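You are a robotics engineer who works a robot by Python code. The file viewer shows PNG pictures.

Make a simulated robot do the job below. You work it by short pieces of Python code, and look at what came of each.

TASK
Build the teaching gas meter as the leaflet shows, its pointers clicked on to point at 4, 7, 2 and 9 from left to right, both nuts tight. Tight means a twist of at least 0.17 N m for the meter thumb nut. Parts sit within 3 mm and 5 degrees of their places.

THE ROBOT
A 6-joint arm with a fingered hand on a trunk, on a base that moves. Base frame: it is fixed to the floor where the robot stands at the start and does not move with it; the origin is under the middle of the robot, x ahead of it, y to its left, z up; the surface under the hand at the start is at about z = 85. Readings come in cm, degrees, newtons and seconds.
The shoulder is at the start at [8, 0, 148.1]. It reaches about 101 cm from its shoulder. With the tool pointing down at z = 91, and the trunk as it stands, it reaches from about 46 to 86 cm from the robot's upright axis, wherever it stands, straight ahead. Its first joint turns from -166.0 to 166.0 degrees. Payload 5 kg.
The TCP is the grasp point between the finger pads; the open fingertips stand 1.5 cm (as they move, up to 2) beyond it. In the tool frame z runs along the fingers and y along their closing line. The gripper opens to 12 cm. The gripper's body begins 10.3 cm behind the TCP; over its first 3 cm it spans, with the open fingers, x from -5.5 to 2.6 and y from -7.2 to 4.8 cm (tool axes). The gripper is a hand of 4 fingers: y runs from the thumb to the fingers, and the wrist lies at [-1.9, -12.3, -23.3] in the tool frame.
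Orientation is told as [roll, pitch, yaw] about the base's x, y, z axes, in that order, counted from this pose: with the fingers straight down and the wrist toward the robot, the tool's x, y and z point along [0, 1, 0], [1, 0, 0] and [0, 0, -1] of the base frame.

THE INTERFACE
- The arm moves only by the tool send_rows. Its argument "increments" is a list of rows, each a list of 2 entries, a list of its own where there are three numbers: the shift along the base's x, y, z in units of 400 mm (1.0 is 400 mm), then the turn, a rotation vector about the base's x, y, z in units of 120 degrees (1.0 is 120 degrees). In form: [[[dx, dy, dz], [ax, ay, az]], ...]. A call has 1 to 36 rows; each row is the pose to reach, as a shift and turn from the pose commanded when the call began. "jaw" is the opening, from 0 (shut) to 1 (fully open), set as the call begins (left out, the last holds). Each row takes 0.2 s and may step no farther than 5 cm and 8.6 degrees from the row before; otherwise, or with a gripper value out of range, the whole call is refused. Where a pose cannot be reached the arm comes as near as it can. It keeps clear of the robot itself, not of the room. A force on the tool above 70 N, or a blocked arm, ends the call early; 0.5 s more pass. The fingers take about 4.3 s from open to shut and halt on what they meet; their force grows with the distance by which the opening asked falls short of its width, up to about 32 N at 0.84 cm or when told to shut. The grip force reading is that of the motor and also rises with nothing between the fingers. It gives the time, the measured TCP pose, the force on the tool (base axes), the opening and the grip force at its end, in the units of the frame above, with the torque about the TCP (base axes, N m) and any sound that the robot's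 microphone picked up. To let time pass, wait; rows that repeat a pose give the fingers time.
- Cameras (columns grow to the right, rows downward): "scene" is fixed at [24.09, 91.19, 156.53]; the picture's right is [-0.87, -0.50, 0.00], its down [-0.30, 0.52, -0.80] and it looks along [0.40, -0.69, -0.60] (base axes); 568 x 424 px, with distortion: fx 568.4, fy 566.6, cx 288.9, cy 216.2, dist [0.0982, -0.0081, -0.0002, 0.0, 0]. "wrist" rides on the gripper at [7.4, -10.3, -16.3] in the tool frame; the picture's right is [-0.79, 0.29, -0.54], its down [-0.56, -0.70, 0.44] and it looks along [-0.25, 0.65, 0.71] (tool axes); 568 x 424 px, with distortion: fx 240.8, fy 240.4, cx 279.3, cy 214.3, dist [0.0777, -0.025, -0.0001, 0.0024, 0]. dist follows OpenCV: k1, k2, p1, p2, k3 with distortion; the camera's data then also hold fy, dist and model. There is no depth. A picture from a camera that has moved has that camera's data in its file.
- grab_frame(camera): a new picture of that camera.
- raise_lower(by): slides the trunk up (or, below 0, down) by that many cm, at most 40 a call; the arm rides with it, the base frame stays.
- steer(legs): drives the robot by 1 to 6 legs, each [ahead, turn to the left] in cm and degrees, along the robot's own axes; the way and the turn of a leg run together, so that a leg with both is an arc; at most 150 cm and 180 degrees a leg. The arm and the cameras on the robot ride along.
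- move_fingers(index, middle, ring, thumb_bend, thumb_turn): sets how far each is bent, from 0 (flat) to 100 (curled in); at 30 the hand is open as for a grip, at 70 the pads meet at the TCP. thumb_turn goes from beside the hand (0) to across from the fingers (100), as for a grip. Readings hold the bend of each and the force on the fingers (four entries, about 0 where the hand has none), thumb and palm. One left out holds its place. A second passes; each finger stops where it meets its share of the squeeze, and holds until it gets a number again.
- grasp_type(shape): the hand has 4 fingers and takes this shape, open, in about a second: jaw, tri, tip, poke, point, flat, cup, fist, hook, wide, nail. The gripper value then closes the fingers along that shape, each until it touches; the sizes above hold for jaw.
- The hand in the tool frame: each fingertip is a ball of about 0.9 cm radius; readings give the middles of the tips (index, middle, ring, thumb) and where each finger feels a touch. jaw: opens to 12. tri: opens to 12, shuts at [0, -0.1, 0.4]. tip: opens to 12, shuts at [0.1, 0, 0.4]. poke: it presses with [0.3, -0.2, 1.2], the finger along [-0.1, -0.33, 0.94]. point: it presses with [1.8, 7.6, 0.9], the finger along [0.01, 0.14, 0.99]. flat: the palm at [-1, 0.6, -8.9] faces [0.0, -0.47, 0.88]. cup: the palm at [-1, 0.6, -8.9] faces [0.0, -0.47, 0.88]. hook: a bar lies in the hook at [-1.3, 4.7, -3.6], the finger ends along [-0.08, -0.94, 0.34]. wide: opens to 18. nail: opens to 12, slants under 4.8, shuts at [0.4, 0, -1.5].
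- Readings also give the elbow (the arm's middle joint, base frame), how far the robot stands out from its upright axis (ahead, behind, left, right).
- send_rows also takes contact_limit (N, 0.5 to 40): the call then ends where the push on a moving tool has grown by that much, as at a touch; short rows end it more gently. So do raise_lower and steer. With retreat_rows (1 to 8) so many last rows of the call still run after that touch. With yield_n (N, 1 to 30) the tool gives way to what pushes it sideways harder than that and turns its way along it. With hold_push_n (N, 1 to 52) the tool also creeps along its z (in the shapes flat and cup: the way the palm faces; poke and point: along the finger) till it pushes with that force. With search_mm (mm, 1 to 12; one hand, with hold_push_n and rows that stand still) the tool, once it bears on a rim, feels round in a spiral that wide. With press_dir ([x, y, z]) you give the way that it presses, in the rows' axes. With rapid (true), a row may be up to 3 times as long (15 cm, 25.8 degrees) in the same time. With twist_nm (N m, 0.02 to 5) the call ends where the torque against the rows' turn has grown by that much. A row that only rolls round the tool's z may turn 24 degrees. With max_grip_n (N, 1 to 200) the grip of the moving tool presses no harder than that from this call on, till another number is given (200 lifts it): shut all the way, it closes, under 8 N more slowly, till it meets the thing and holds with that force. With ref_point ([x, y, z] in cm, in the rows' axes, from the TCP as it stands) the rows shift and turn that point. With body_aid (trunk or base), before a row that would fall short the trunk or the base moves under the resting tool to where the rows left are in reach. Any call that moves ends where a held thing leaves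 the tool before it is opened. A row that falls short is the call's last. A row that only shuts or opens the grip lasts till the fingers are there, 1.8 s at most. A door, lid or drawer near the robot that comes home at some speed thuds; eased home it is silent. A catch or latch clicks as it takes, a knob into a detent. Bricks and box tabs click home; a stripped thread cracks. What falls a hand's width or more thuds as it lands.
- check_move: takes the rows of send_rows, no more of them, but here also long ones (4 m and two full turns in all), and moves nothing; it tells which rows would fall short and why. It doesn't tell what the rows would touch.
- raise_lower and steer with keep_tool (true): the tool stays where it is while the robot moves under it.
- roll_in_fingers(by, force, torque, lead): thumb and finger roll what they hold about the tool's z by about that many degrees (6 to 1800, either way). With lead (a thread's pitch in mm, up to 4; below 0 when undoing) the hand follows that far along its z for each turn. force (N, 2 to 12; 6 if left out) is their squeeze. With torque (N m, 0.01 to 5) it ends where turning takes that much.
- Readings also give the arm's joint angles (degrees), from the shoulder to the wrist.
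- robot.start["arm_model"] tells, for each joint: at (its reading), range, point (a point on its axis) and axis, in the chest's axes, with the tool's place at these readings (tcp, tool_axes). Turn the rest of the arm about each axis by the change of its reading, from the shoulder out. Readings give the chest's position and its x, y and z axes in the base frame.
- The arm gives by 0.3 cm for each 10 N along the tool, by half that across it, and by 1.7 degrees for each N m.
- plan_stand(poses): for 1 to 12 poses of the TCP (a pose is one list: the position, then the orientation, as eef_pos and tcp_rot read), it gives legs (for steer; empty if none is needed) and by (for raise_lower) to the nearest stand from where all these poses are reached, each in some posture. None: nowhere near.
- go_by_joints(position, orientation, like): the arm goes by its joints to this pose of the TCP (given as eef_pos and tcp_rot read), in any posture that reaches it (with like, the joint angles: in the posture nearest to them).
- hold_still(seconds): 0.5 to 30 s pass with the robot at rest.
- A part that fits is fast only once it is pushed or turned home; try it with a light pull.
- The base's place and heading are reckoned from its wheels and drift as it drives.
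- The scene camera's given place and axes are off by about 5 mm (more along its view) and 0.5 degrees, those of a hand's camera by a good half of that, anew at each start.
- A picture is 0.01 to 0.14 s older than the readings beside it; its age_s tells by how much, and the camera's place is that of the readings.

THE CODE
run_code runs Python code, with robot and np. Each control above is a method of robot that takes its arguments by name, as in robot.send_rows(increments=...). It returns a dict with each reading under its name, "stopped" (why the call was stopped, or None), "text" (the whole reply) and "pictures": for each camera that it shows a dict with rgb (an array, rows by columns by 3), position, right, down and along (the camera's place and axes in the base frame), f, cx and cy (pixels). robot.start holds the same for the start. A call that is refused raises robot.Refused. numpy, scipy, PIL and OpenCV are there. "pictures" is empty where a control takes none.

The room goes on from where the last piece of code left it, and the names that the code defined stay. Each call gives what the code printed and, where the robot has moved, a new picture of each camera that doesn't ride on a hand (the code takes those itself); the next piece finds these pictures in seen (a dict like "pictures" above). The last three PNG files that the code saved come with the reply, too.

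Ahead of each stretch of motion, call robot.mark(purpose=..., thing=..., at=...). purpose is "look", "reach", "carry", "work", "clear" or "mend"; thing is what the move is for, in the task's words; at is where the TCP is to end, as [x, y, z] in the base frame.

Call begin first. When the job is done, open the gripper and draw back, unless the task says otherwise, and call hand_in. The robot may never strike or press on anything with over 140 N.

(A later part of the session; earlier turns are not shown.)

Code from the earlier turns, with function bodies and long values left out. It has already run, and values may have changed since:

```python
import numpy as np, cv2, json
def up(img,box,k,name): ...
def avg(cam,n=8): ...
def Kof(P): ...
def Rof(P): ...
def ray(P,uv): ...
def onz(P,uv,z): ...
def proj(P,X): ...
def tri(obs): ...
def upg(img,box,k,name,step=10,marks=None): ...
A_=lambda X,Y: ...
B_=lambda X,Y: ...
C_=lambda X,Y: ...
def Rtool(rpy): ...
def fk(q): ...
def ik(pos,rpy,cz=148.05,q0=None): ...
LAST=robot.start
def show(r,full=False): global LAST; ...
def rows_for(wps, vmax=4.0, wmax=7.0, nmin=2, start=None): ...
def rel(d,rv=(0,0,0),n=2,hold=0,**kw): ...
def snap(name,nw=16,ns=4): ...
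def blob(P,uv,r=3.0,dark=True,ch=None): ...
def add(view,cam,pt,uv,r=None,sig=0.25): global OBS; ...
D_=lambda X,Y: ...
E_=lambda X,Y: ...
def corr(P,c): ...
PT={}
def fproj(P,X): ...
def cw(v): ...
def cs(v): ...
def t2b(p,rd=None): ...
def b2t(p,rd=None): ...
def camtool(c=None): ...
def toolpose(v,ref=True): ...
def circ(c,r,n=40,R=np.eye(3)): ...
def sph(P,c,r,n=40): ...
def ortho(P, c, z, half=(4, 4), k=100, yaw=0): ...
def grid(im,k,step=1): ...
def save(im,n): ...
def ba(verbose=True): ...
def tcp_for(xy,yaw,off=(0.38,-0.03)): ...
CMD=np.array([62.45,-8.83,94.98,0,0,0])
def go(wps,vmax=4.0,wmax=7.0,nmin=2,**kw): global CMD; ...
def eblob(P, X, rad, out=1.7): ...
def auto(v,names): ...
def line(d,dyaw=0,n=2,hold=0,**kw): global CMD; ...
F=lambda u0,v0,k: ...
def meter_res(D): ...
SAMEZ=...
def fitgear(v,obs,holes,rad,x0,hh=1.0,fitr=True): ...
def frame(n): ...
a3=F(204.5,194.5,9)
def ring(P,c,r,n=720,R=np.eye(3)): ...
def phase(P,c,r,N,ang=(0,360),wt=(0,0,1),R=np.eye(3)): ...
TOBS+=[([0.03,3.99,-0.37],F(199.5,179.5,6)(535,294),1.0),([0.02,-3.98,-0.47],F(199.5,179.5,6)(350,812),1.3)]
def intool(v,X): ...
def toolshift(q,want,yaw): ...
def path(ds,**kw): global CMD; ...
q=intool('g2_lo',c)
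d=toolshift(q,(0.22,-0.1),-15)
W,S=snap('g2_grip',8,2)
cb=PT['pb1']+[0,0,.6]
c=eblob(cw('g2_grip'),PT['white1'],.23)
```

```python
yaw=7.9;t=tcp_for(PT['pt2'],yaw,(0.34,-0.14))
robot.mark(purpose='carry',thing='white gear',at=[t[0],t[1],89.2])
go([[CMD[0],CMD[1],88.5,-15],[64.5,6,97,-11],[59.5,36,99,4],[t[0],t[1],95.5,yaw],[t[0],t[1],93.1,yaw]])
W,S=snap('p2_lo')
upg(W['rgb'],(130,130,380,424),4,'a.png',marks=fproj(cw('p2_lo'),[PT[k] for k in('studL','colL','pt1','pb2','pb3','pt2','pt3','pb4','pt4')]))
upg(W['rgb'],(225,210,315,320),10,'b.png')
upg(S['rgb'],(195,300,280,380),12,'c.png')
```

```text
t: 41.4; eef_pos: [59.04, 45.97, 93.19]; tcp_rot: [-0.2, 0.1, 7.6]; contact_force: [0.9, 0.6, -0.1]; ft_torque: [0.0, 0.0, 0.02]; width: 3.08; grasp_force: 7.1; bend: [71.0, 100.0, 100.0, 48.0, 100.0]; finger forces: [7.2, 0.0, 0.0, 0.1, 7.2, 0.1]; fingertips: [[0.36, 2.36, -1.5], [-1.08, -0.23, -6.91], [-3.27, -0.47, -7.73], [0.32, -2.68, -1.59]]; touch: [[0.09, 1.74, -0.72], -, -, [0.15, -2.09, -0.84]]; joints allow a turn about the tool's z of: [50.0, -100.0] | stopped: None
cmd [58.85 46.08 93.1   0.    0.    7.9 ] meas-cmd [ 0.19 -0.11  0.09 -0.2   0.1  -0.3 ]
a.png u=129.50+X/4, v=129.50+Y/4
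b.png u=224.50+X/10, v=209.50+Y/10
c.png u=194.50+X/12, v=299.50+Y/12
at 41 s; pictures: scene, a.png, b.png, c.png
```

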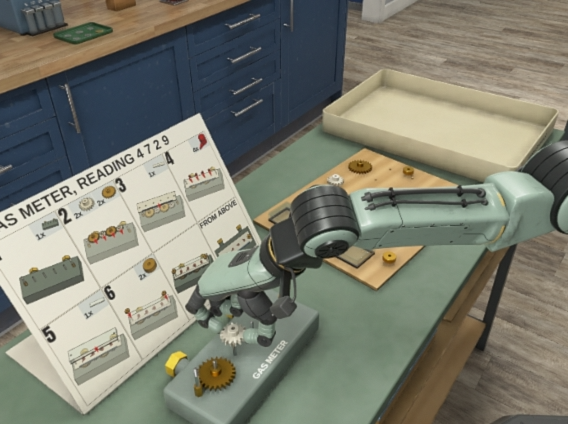

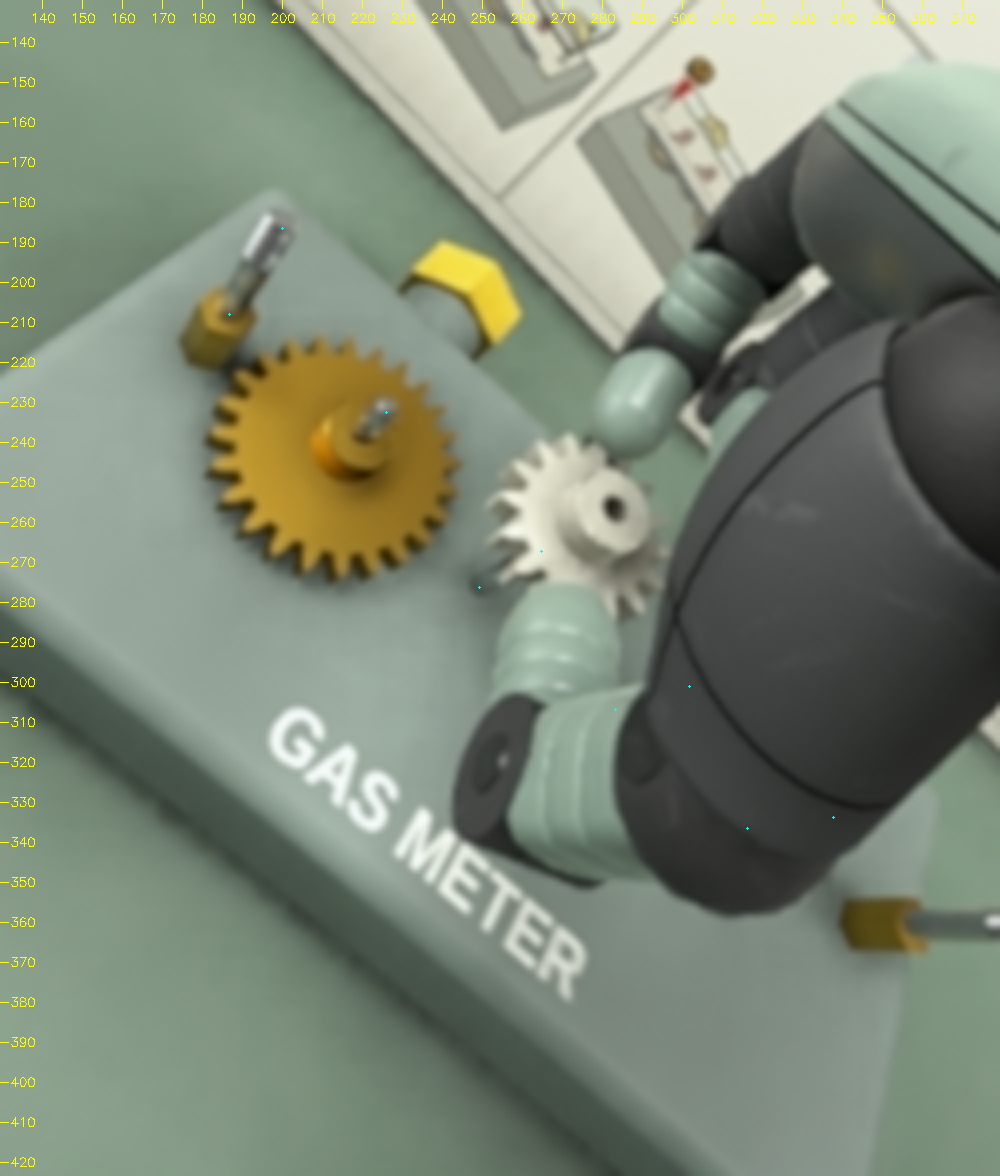

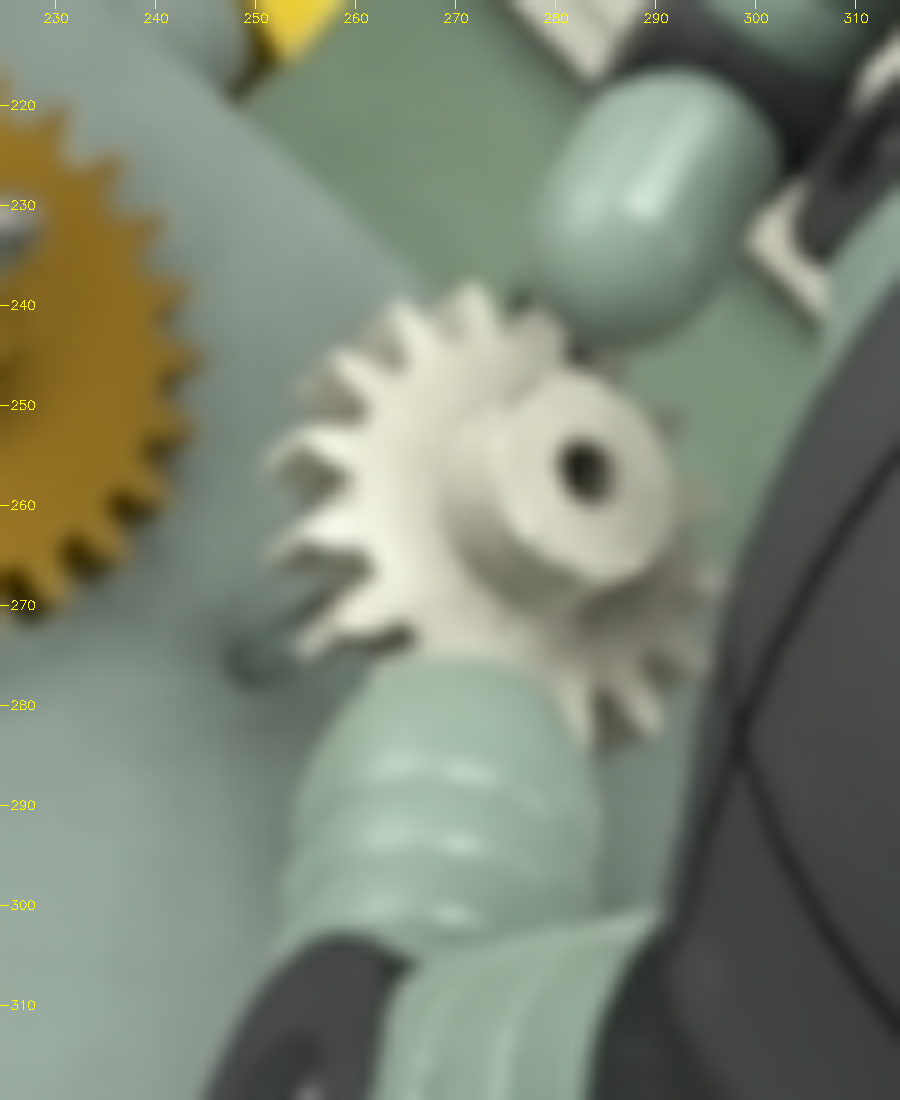

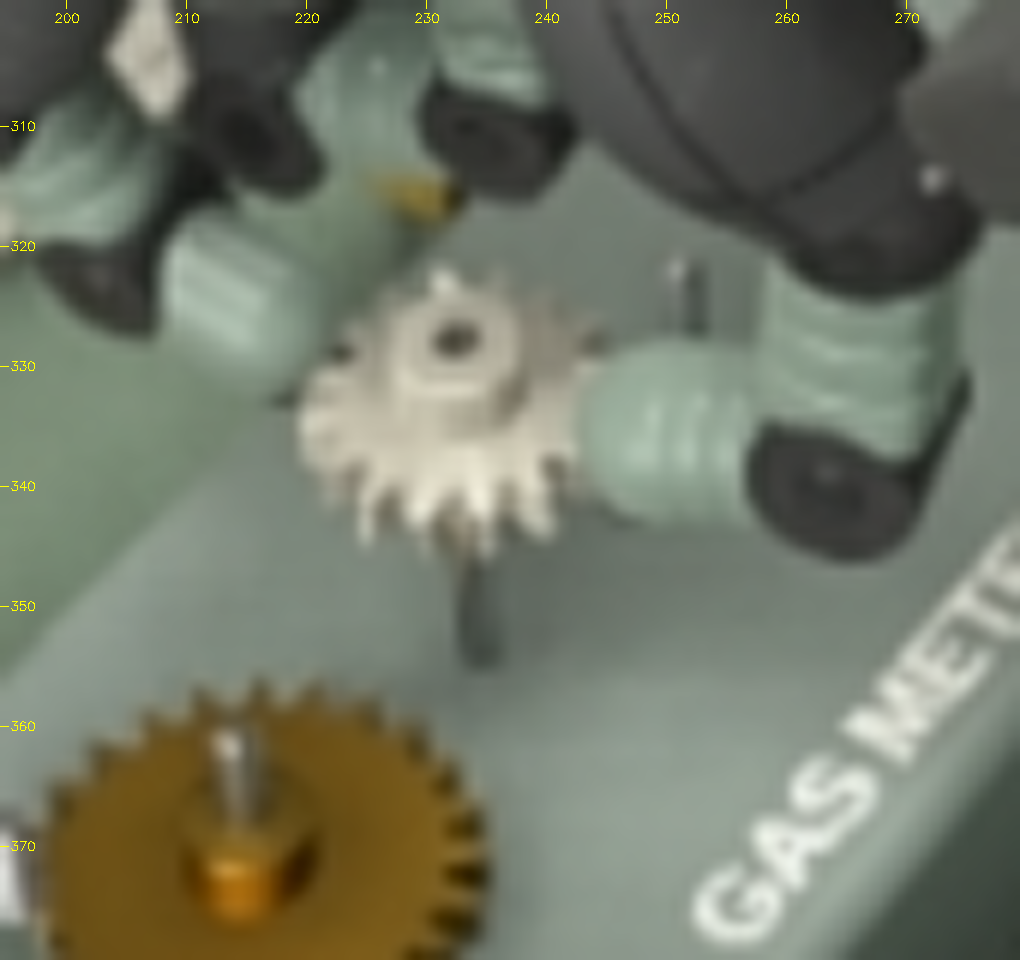

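```python
TPL={}
def mktpl(name,v,uv,z,half=(1.0,1.2),cam=0):
    P=(cs if cam else cw)(v);X=onz(P,uv,z);TPL[name]=(v,cam,np.array(uv,float),half);PT[name]=X;add(v,cam,name,uv,None,.15)
def match(name,v,cam=0,srch=.6,thr=.8,doadd=True,k=40):
    v0,c0,uv,half=TPL[name];P0=(cs if c0 else cw)(v0);X=onz(P0,uv,PT[name][2]);P=(cs if cam else cw)(v)
    T=ortho(P0,X,X[2],half,k).astype(np.float32).mean(2);I=ortho(P,X,X[2],(half[0]+srch,half[1]+srch),k).astype(np.float32).mean(2)
    hp=lambda a:cv2.GaussianBlur(a,(0,0),1.5)-cv2.GaussianBlur(a,(0,0),14)
    M=cv2.matchTemplate(hp(I),hp(T),cv2.TM_CCOEFF_NORMED);i,j=np.unravel_index(M.argmax(),M.shape)
    if M.max()<thr or i in(0,M.shape[0]-1) or j in (0,M.shape[1]-1): print(name,'no',M.max().round(2),end='; ');return
    pk=lambda a,b,c:.5*(a-c)/(a-2*b+c)
    di=i+pk(*M[i-1:i+2,j])-(M.shape[0]-1)/2;dj=j+pk(*M[i,j-1:j+2])-(M.shape[1]-1)/2
    d=np.array([-di/k,-dj/k,0]);print(name,d[:2].round(2),M.max().round(2),end='; ')
    if doadd: add(v,cam,name,fproj(P,X+d)[0],None,.15)
    return d
f4=F(129.5,129.5,4)
for n_,p in dict(tx1=(315,755),tx2=(430,845),tx3=(540,945)).items(): mktpl(n_,'p2_lo',f4(*p),89.7)
SAMEZ+=[('tx1','tx2'),('tx2','tx3')]
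for v in('p1_hi','p1_lo','p1_in','p1_nudge2'):
    for n_ in('tx1','tx2'): match(n_,v)
    print()
for n_ in('tx1','tx2','tx3'): match(n_,'start',1,thr=.6)
print()
upg(W['rgb'],(165,172,255,282),9,'a.png')
upg(W['rgb'],(330,335,410,385),12,'b.png')
```

```text
tx1 [-0.   -0.02] 0.94; tx2 [-0.02 -0.01] 0.9; 
tx1 [-0.01 -0.02] 0.95; tx2 [-0.02 -0.  ] 0.88; 
tx1 [-0.01 -0.03] 0.95; tx2 [-0.03 -0.01] 0.88; 
tx1 [-0.03 -0.08] 0.95; tx2 [-0.04 -0.07] 0.89; 
tx1 [-0.02  0.01] 0.91; tx2 [-0.03  0.01] 0.84; tx3 [-0.02  0.01] 0.89; 
a.png u=164.50+X/9, v=171.50+Y/9
b.png u=329.50+X/12, v=334.50+Y/12
at 41 s; pictures: a.png, b.png
```

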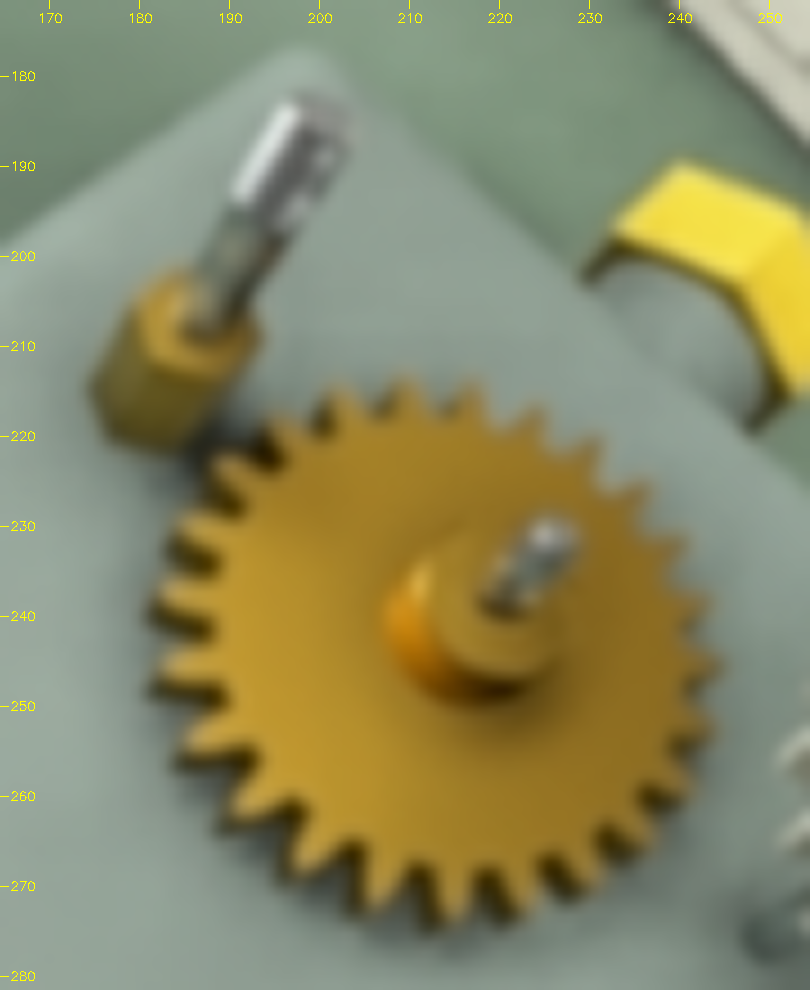

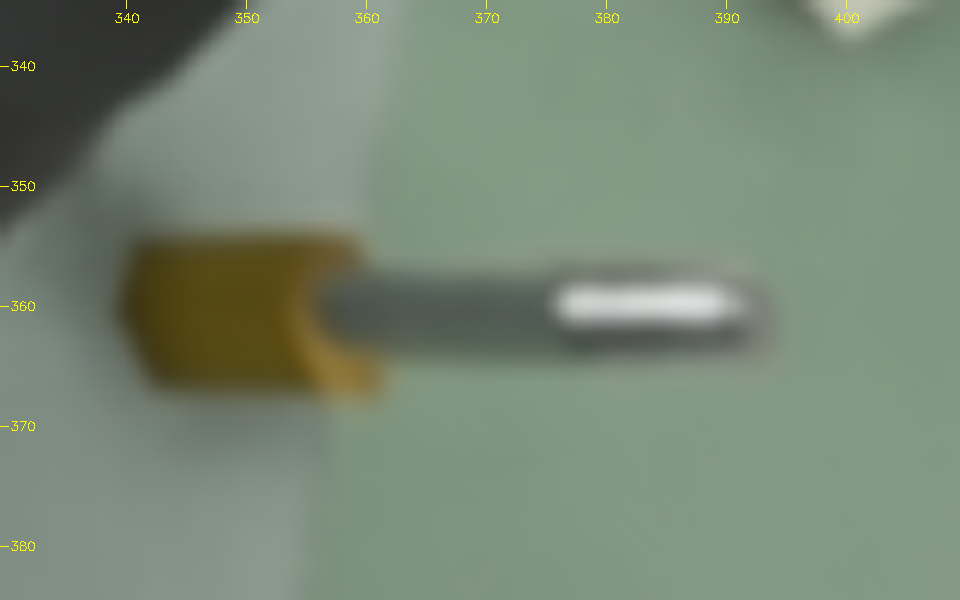

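```python
fa=F(164.5,171.5,9);fb=F(329.5,334.5,12);fw=F(224.5,209.5,10);fs=F(194.5,299.5,12)
for k,uv in dict(studL=fa(314,128),colL=fa(199,322),baseL=fa(150,400),pt1=fa(550,542),pb2=fw(250,661),studR=fb(747,316),colR=fb(338,316),baseR=fb(163,315)).items(): add('p2_lo',0,k,uv,None,.45)
ba(['pt1','pt2','pb2','tx1','studL','studR','colL'])
tw=[fw(*p) for p in [(472,282),(395,297),(330,355),(298,437),(298,530),(328,622),(662,722),(716,660),(726,580),(680,412)]]
ts=[fs(*p) for p in [(300,412),(322,468),(368,510),(427,530),(490,533),(552,515),(440,263),(505,270),(562,292),(607,335)]]
c,n=fitgear('p2_lo',[(0,tw),(1,ts)],[(0,blob(W,fw(584,467),4.5)),(1,blob(S,fs(456,340),2.6))],1.97,[58.7,46.4,94.3])
print('to pin',PT['pt2']-(c-n*.6))
p,R=toolpose('p2_lo');print('from grip',PT['pt2']-(p+R@np.array([.34,-.135,-.55])))
mk=np.r_[circ(c,1.97,48,frame(n)),circ(c-n*.6,1.97,48,frame(n)),circ(c,.8,20,frame(n)),circ(c+n,.8,20,frame(n))]
upg(W['rgb'],(235,225,305,295),13,'a.png',marks=fproj(cw('p2_lo'),mk))
upg(S['rgb'],(210,312,260,360),18,'c.png',marks=fproj(cs('p2_lo'),mk))
print('brass',phase(cw('p2_lo'),PT['pb1']+[0,0,.6],2.6,24,(0,360),(1,0,-1)),'white',[phase(cw('p2_lo'),c,1.78,16,a,R=frame(n)) for a in((50,140),(230,275))])
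```

```text
w [ 0.47 -0.05  0.24 -0.32 -0.    0.14] sd [0.05 0.06 0.09 0.12 0.12 0.08] s [ 0.59 -0.33 -0.26 -0.24  0.21  0.43] cost 44.5 n 124
p1_nudge2 [-0.05 -0.11  0.06 -0.09  0.02 -0.05]
g2_hi [-0.02  0.02 -0.01  0.03  0.01  0.02]
g2_lo [-0.02  0.07 -0.01  0.05  0.02 -0.  ]
p2_lo [ 0.    0.05  0.06  0.04  0.02 -0.01]
colL [59.02 54.5  91.43] [0.07 0.05 0.09] [0.4, 0.3, 0.1, 0.4, 0.4, 0.1]
pb2 [58.65 46.4  89.71] [0.06 0.05 0.09] [0.4, 0.1, 0.5, 0.3]
pt1 [58.85 50.8  92.59] [0.07 0.05 0.09] [0.3, 0.2, 0.1]
pt2 [58.65 46.4  92.59] [0.06 0.05 0.09] [0.1, 0.0]
studL [59.02 54.49 94.9 ] [0.07 0.05 0.09] [0.2, 0.4, 0.3, 0.2, 0.1, 0.4]
studR [58.06 33.91 94.9 ] [0.06 0.06 0.09] [0.5, 0.6, 0.9]
tx1 [53.77 47.44 89.67] [0.06 0.05 0.1 ] [0.1, 0.0, 0.0, 0.0, 0.0, 0.0]
cost 12.5 c [58.65 46.36 94.33] n [-0.083  0.063  0.995] r,h [1.95 1.11] sd [0.035 0.027 0.049 0.017 0.014 0.015 0.043]
tool: c [ 0.31 -0.1  -1.04] n [ 0.072 -0.075 -0.995]
to pin [-0.05028775  0.08540515 -1.14532122]
from grip [ 0.04333862  0.02310749 -1.2509067 ]
a.png u=234.50+X/13, v=224.50+Y/13
c.png u=209.50+X/18, v=311.50+Y/18
brass (np.float64(4.41), np.float64(14.4)) white [(np.float64(-3.33), np.float64(19.5)), (np.float64(0.84), np.float64(14.6))]
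at 41 s; pictures: a.png, c.png
```

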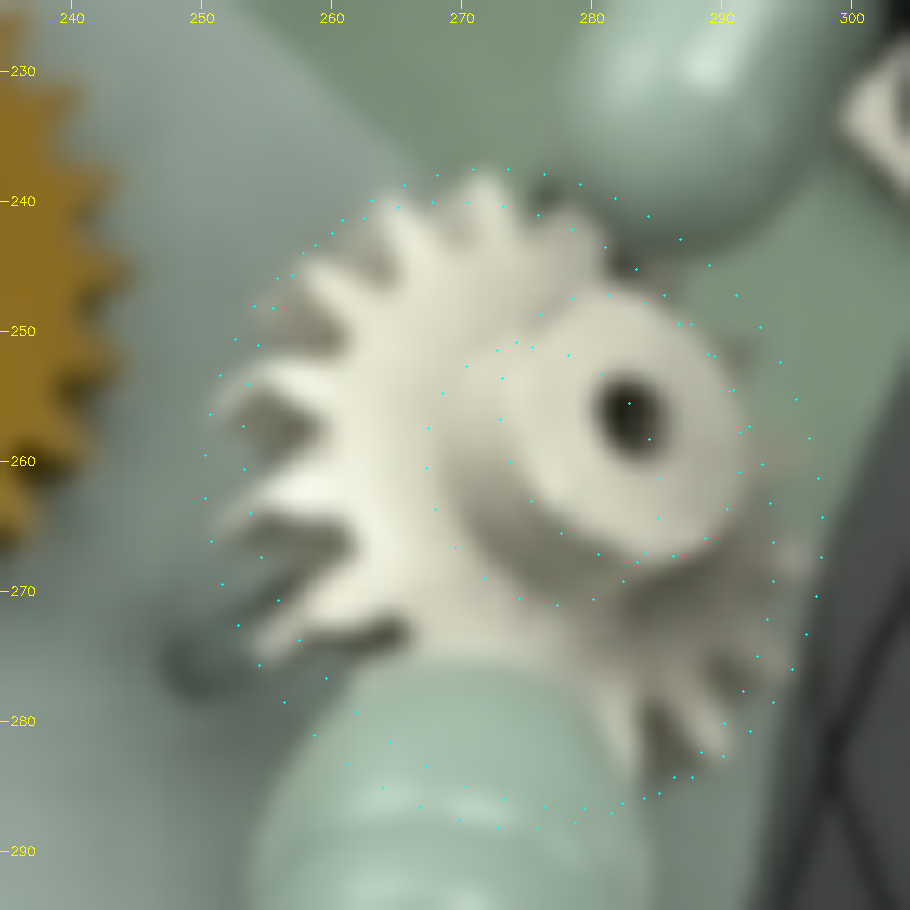

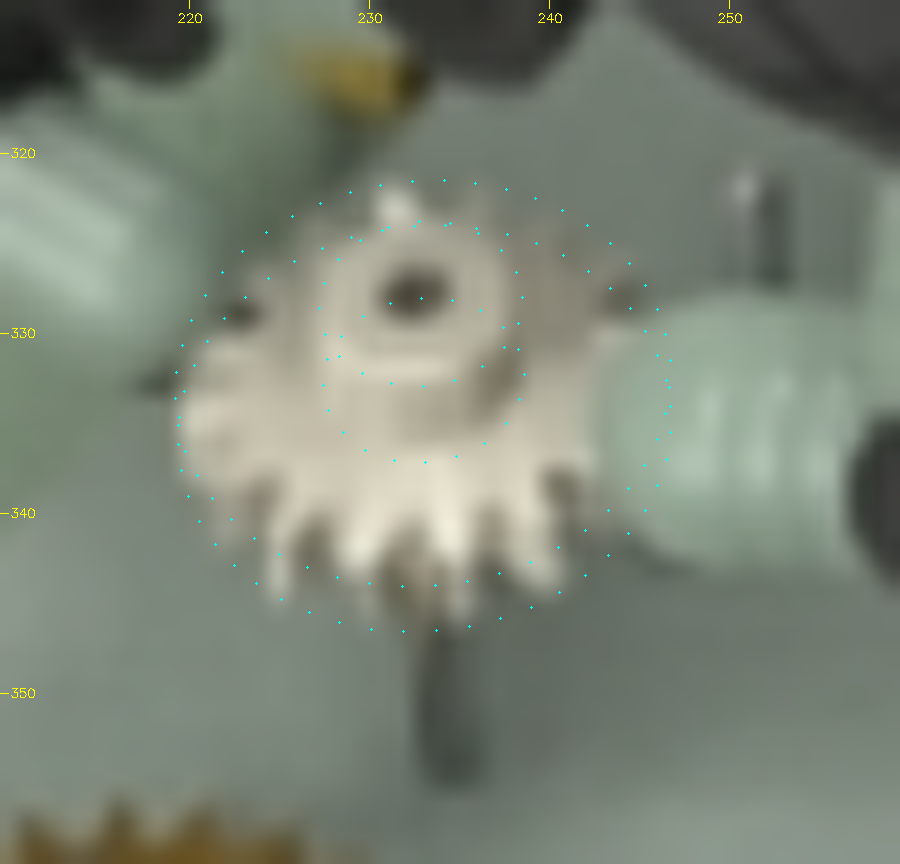

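```python
zs=[.4,.8,1.0,1.2,1.4,1.6,1.85,2.15,2.5,2.85,3.15,3.35,3.55,3.7,3.85]
r=path([[0.0,.05,-z,0] for z in zs],contact_limit=3)
W,S=snap('p2_in',8,2)
upg(W['rgb'],(195,185,315,315),7,'a.png')
upg(S['rgb'],(195,315,280,395),11,'c.png')
```

```text
t: 44.8; eef_pos: [58.93, 46.13, 89.3]; tcp_rot: [-0.2, 0.1, 7.6]; contact_force: [-0.4, -0.7, 0.0]; ft_torque: [0.03, 0.0, 0.04]; width: 3.08; grasp_force: 7.1; bend: [71.0, 100.0, 100.0, 48.0, 100.0]; finger forces: [7.2, 0.0, 0.0, 0.0, 7.5, 0.0]; fingertips: [[0.35, 2.41, -1.38], [-1.08, -0.23, -6.91], [-3.27, -0.47, -7.73], [0.32, -2.68, -1.59]]; touch: [[0.06, 1.79, -0.86], -, -, [-0.01, -2.02, -0.85]]; joints allow a turn about the tool's z of: [40.0, -90.0] | stopped: None
cmd [58.85 46.13 89.25  0.    0.    7.9 ] meas-cmd [ 0.08 -0.    0.05 -0.2   0.1  -0.3 ]
a.png u=194.50+X/7, v=184.50+Y/7
c.png u=194.50+X/11, v=314.50+Y/11
at 45 s; pictures: scene, a.png, c.png
```

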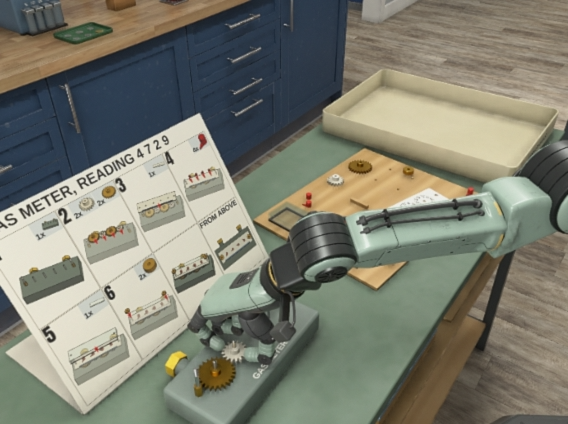

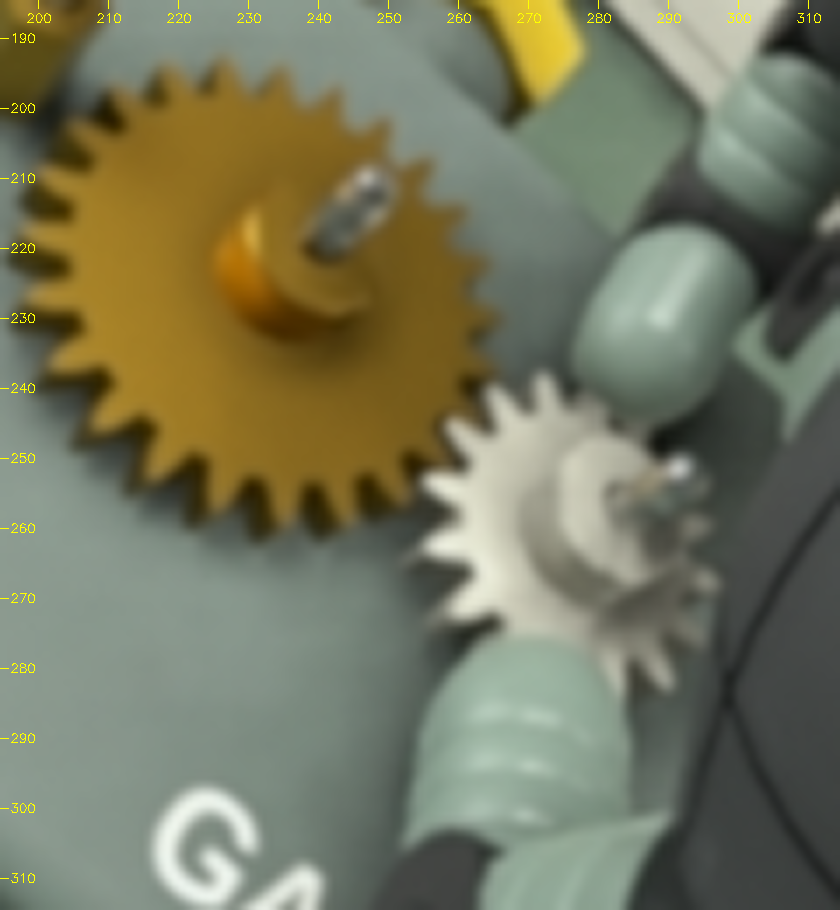

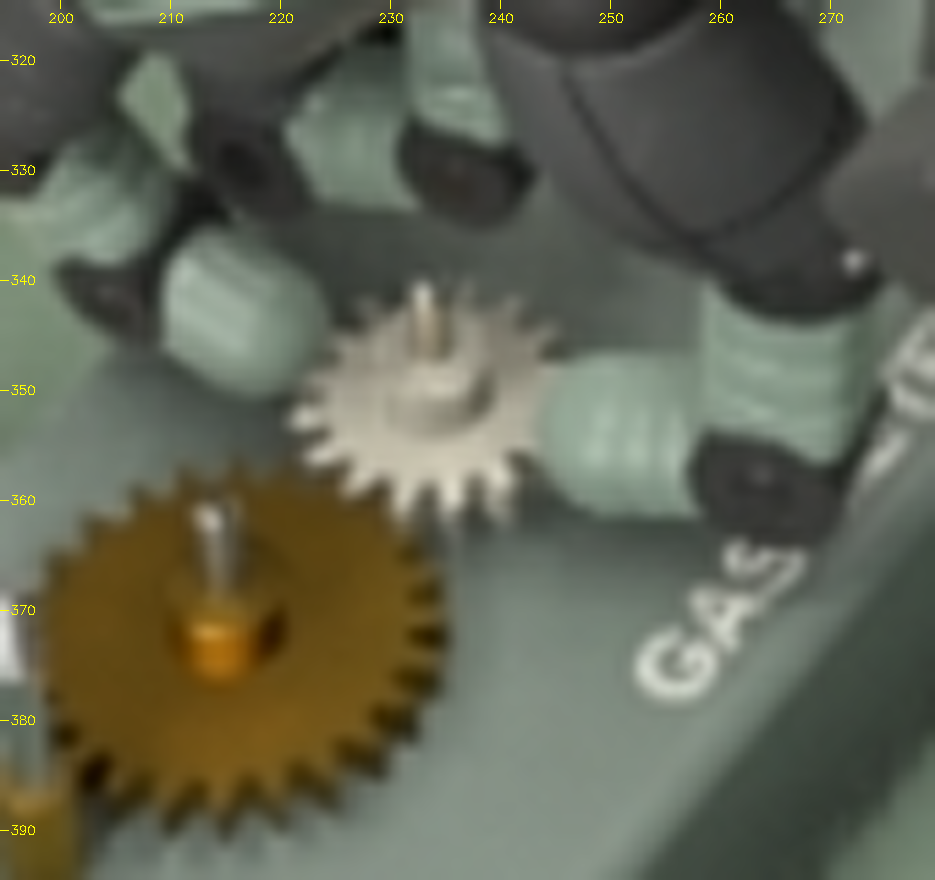

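```python
robot.mark(purpose='clear',thing='white gear',at=[CMD[0],CMD[1],CMD[2]])
path([[0,0,0,0]]*2,jaw=4.5/12)
t=tcp_for(PT['brass2'],0,(0.2,-0.1))
robot.mark(purpose='reach',thing='brass gear',at=[t[0],t[1],85.6])
rows=None
go([[CMD[0],CMD[1],96,7.9],[60,36,99,7],[66,-10,95,1],[t[0],t[1],90,0],[t[0],t[1],87.6,0]],jaw=4.8/12)
W,S=snap('g3_hi')
upg(W['rgb'],(0,0,568,424),2,'a.png',50)
upg(W['rgb'],(210,190,330,350),7,'b.png')
upg(S['rgb'],(180,300,290,400),10,'c.png')
```

```text
t: 46.3; eef_pos: [58.93, 46.14, 89.31]; tcp_rot: [-0.2, 0.1, 7.6]; contact_force: [0.9, -0.2, -0.3]; mean force: [0.1, 0.11, -0.05]; ft_torque: [0.03, -0.01, 0.01]; width: 4.4; grasp_force: 0.1; bend: [65.0, 93.0, 95.0, 45.0, 100.0]; finger forces: [0.0, 0.0, 0.0, 0.0, 0.0, 0.0]; fingertips: [[0.14, 3.28, -1.35], [-1.16, -0.46, -5.66], [-3.34, -0.72, -6.56], [0.18, -3.29, -1.58]]; joints allow a turn about the tool's z of: [40.0, -90.0] | stopped: None
cmd [58.85 46.13 89.25  0.    0.    7.9 ] meas-cmd [ 0.08  0.01  0.06 -0.2   0.1  -0.3 ]
t: 53.9; eef_pos: [67.18, -17.6, 87.65]; tcp_rot: [-0.3, 0.2, -0.1]; contact_force: [-0.2, -0.8, 0.6]; ft_torque: [-0.03, -0.01, 0.01]; width: 4.86; grasp_force: 0.1; bend: [63.0, 93.0, 95.0, 43.0, 100.0]; finger forces: [0.0, 0.0, 0.1, 0.0, 0.0, 0.0]; fingertips: [[0.12, 3.37, -1.38], [-1.16, -0.46, -5.66], [-3.34, -0.72, -6.56], [0.14, -3.35, -1.58]]; joints allow a turn about the tool's z of: [120.0, -70.0] | stopped: None
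cmd [ 67.13 -17.41  87.6    0.     0.     0.  ] meas-cmd [ 0.05 -0.19  0.05 -0.3   0.2  -0.1 ]
a.png u=-0.50+X/2, v=-0.50+Y/2
b.png u=209.50+X/7, v=189.50+Y/7
c.png u=179.50+X/10, v=299.50+Y/10
at 54 s; pictures: scene, a.png, b.png, c.png
```

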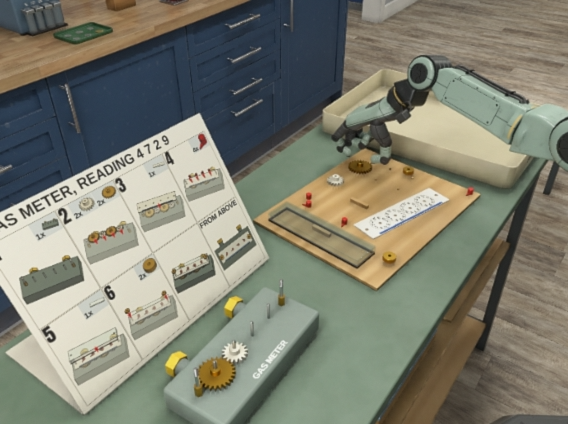

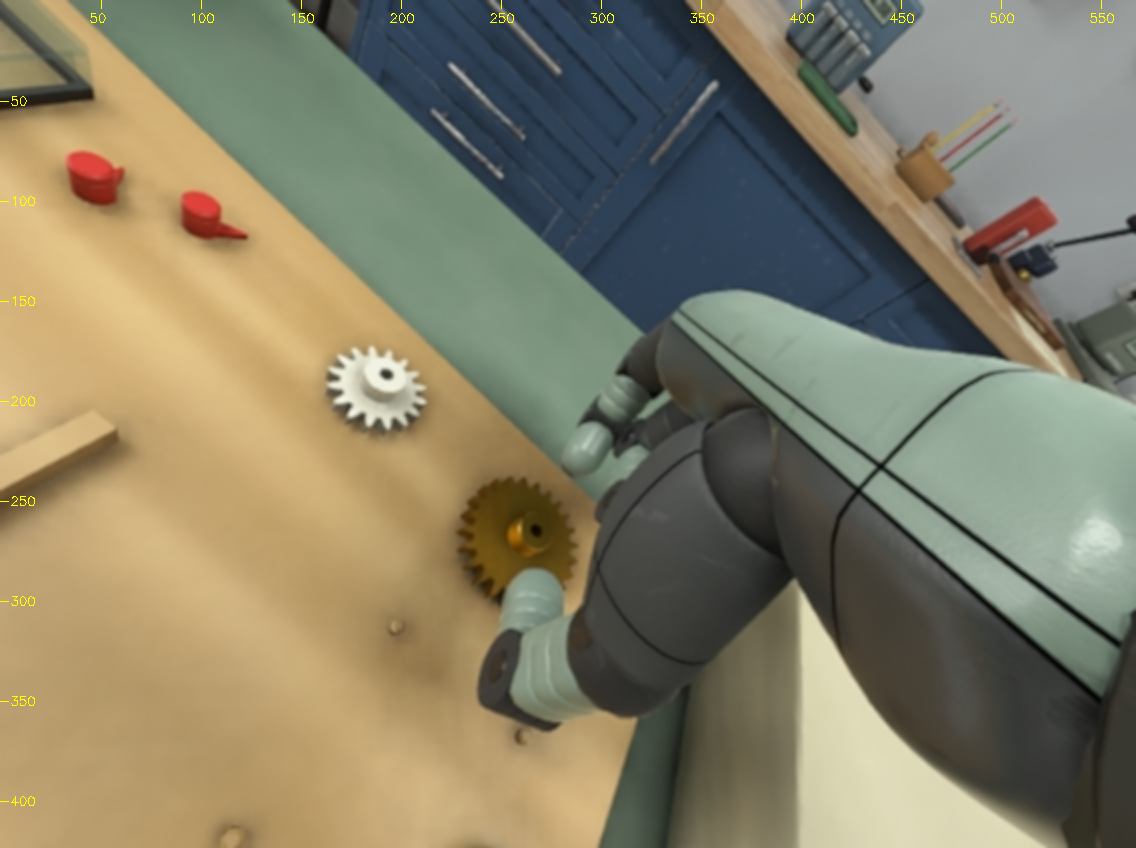

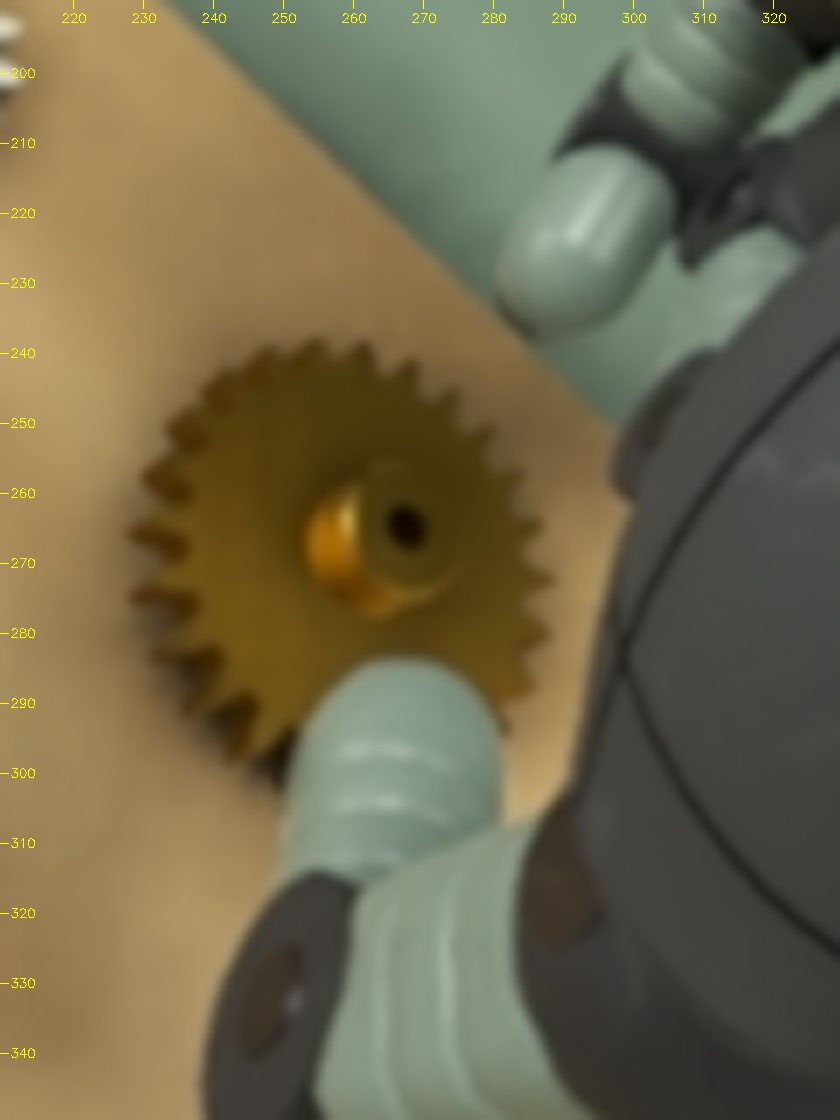

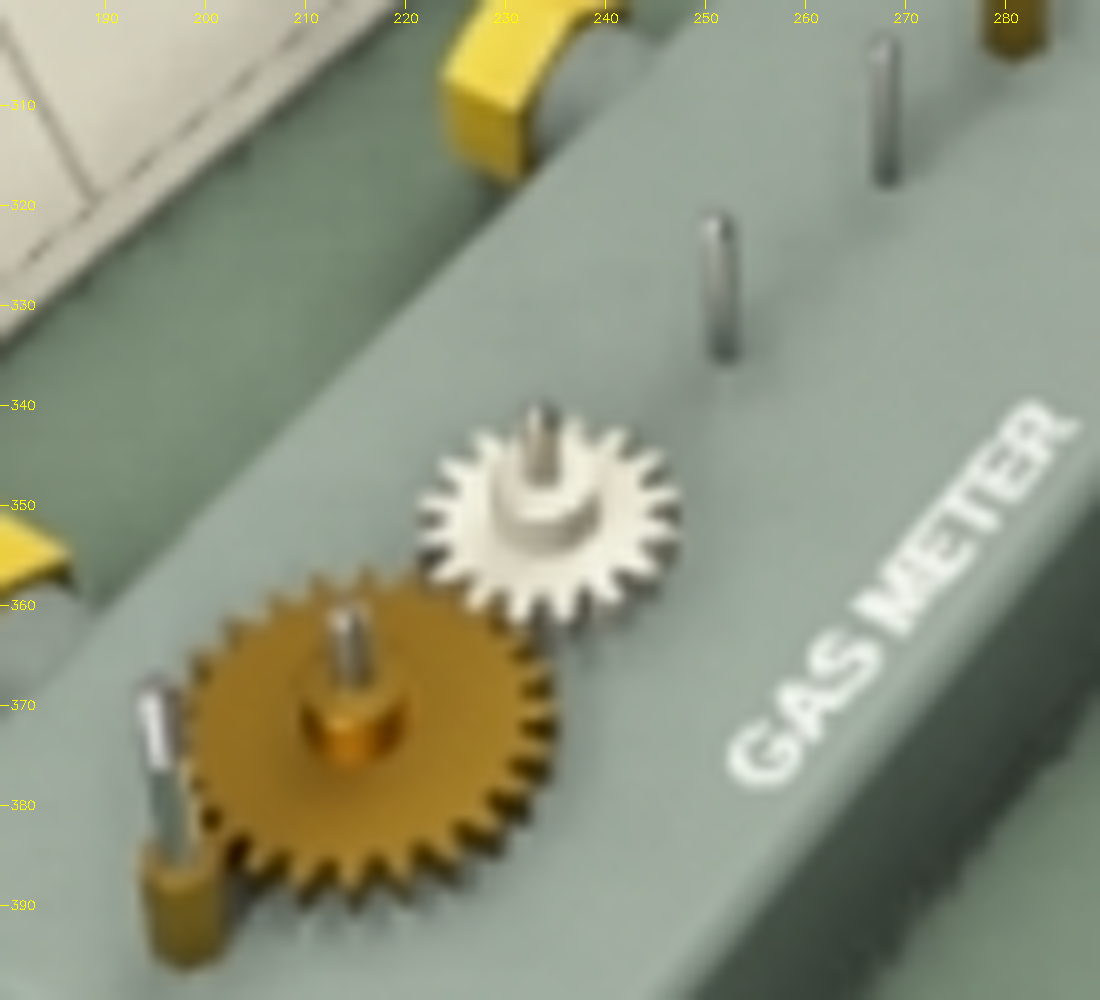

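```python
auto('g3_hi',['white2','brass2']);add('g3_hi',0,'ptrB',E_(89,162),None,.7);add('g3_hi',0,'ptrC',E_(200,202),None,.7)
ba(['brass2','white2'])
q=intool('g3_hi',PT['brass2']);print(q)
b=PT['brass2']
save(np.hstack([grid(ortho(cw('g3_hi'),b,b[2]-1.05,(3.5,3.5),80),80),grid(ortho(cw('g3_hi'),PT['white2'],b[2]-1.05,(3.5,3.5),80),80)]),'a.png')
print([phase(cw('g3_hi'),b-[0,0,1.05],2.65,24,a,(-1,0,0)) for a in((270,360),(-60,0))],phase(cw('g3_hi'),b-[0,0,1.05],2.65,24,(90,150),(0,1,0)))
print('white2',phase(cw('g3_hi'),PT['white2']-[0,0,1.05],1.78,16),'placed white',phase(cs('g3_hi'),PT['pb2']+[0,0,.6],1.78,16))
```

```text
white2 [ 0.02 -0.  ]; brass2 [-0.04  0.16]; 
w [ 0.47 -0.05  0.22 -0.32 -0.01  0.16] sd [0.05 0.06 0.09 0.12 0.12 0.08] s [ 0.59 -0.37 -0.27 -0.23  0.21  0.45] cost 46.5 n 128
g2_hi [-0.01  0.02 -0.02  0.02  0.01  0.01]
g2_lo [-0.02  0.06 -0.01  0.04  0.01 -0.  ]
p2_lo [ 0.01  0.05  0.06  0.04  0.02 -0.02]
g3_hi [-0.01  0.01  0.   -0.    0.01  0.07]
brass2 [ 66.95 -17.03  87.69] [0.08 0.09 0.12] [0.3, 0.0]
white2 [69.24 -8.63 87.7 ] [0.06 0.07 0.09] [0.2, 0.0, 0.1]
[ 0.41262069 -0.10713448  0.13196084]
[(np.float64(-6.94), np.float64(7.1)), (np.float64(-7.0), np.float64(6.5))] (np.float64(6.62), np.float64(6.6))
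white2 (np.float64(-3.91), np.float64(30.4)) placed white (np.float64(-1.27), np.float64(22.7))
at 54 s; pictures: a.png
```

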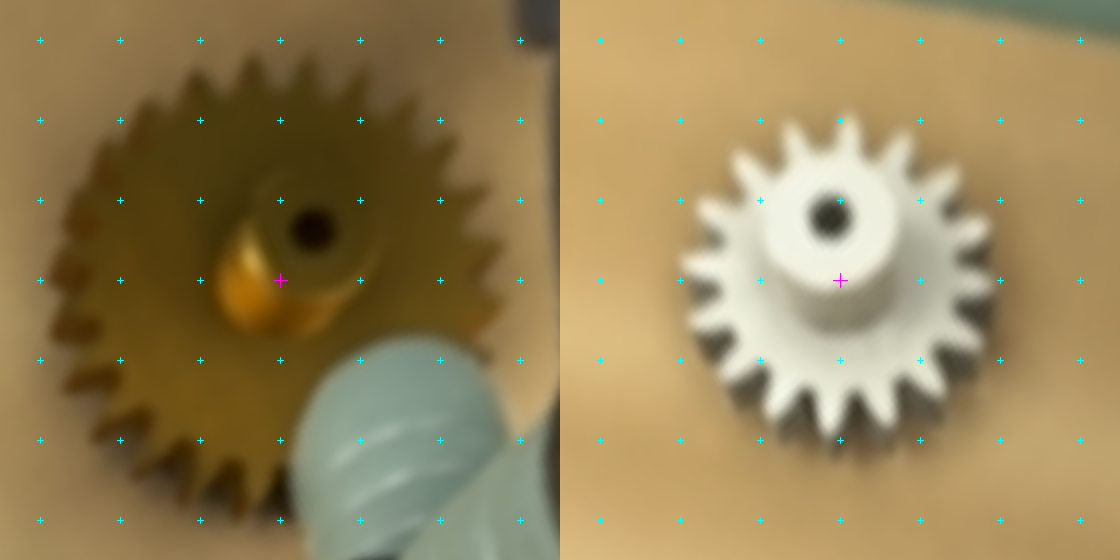

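```python
d=toolshift(q,(0.12,-0.04),0)
r=path([[d[0],d[1],-z,0] for z in (.1,.3,.6,.85,1.05,1.2,1.35,1.5,1.65,1.8,1.95)],contact_limit=2.5,jaw=5.7/12)
W,S=snap('g3_lo',8,2)
upg(W['rgb'],(210,190,330,350),6,'b.png')
upg(S['rgb'],(320,130,410,195),11,'c.png')
```

```text
t: 56.3; eef_pos: [67.07, -17.37, 86.21]; tcp_rot: [-0.4, 0.0, 0.0]; contact_force: [-0.5, 0.5, 0.7]; ft_torque: [0.02, -0.02, -0.03]; width: 5.7; grasp_force: 0.0; bend: [56.0, 93.0, 95.0, 41.0, 100.0]; finger forces: [0.6, 0.0, 0.0, 0.0, 0.0, 0.0]; fingertips: [[0.15, 3.75, -0.73], [-1.16, -0.46, -5.66], [-3.34, -0.72, -6.56], [0.08, -3.88, -0.95]]; touch: [[0.51, 3.59, 0.3], -, -, -]; joints allow a turn about the tool's z of: [120.0, -70.0]; stopped in row 10: the force on the tool changed by as much as was asked; the commanded pose now lies on the row's line, as far along as the tool got | stopped: stopped in row 10: the force on the tool changed by as much as was asked; the commanded pose now lies on the row's line, as far along as the tool got
cmd [ 67.07 -17.11  86.21   0.     0.     0.  ] meas-cmd [ 0.   -0.26  0.   -0.4   0.    0.  ]
b.png u=209.50+X/6, v=189.50+Y/6
c.png u=319.50+X/11, v=129.50+Y/11
at 56 s; pictures: scene, b.png, c.png
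```

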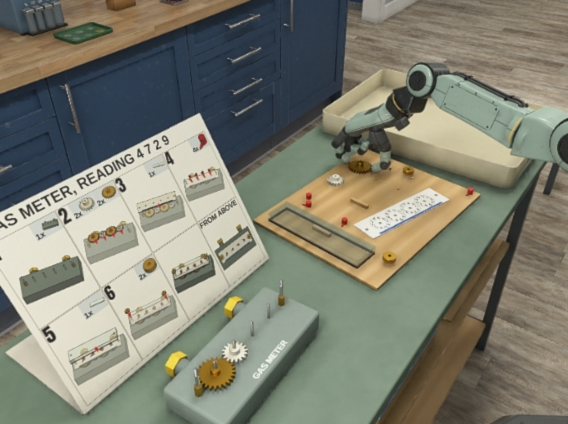

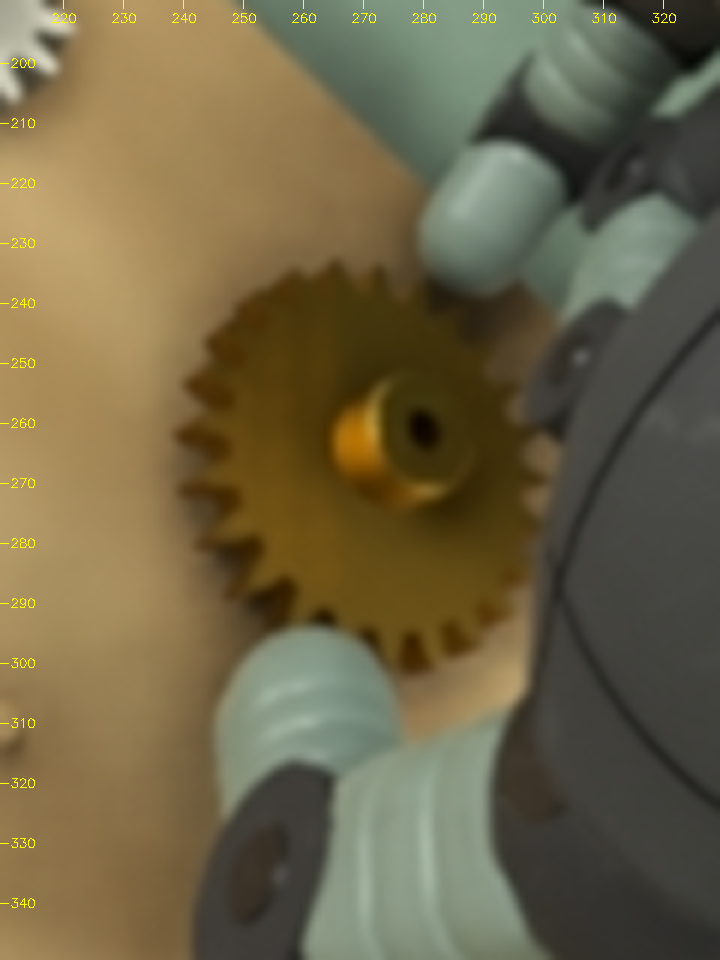

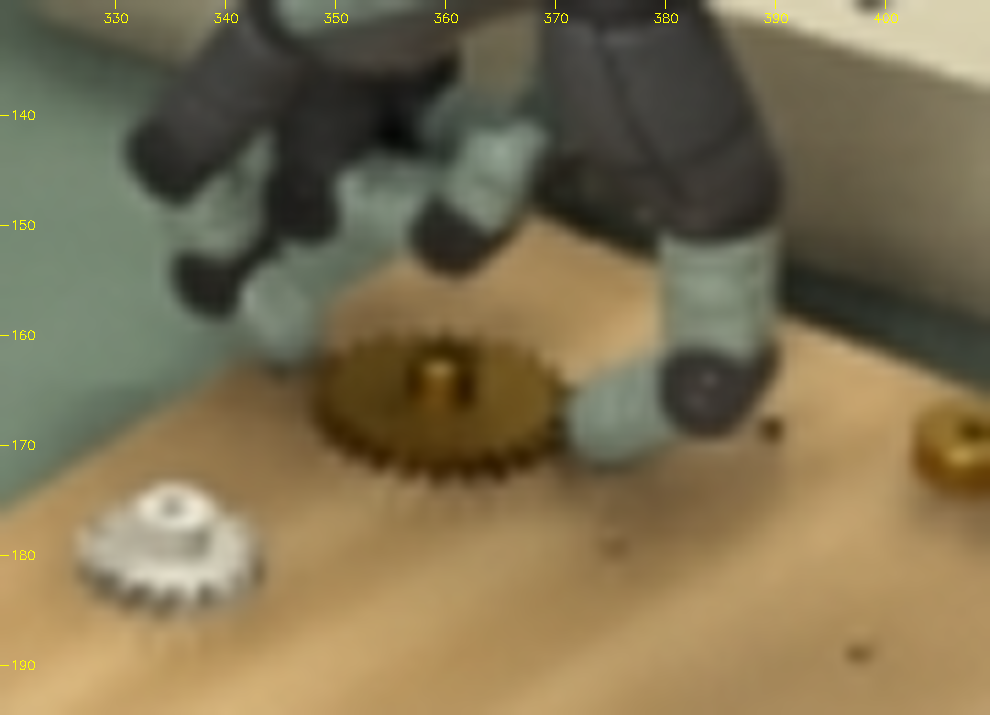

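```python
r=path([[0,0,-z,0] for z in (.15,.35,.5,.6,.6,.6)],jaw=0,max_grip_n=10)
W,S=snap('g3_grip',8,2)
upg(W['rgb'],(220,205,320,335),7,'b.png')
upg(S['rgb'],(320,130,410,195),11,'c.png')
```

```text
t: 58.0; eef_pos: [66.99, -17.27, 85.71]; tcp_rot: [-0.3, 0.3, 0.1]; contact_force: [-0.1, -0.3, 2.7]; mean force: [-0.38, -0.63, 4.29]; ft_torque: [0.03, 0.08, 0.05]; width: 4.91; grasp_force: 10.0; bend: [63.0, 99.0, 100.0, 42.0, 100.0]; finger forces: [8.4, 0.0, 0.0, 0.0, 9.9, 0.0]; fingertips: [[0.39, 3.3, -1.49], [-1.04, -0.53, -6.65], [-3.34, -0.66, -7.34], [0.15, -3.39, -1.37]]; touch: [[-0.13, 2.78, -0.74], -, -, [0.1, -2.79, -0.58]]; joints allow a turn about the tool's z of: [120.0, -70.0] | stopped: None
cmd [ 67.07 -17.11  85.61   0.     0.     0.  ] meas-cmd [-0.08 -0.16  0.1  -0.3   0.3   0.1 ]
b.png u=219.50+X/7, v=204.50+Y/7
c.png u=319.50+X/11, v=129.50+Y/11
at 58 s; pictures: scene, b.png, c.png
```

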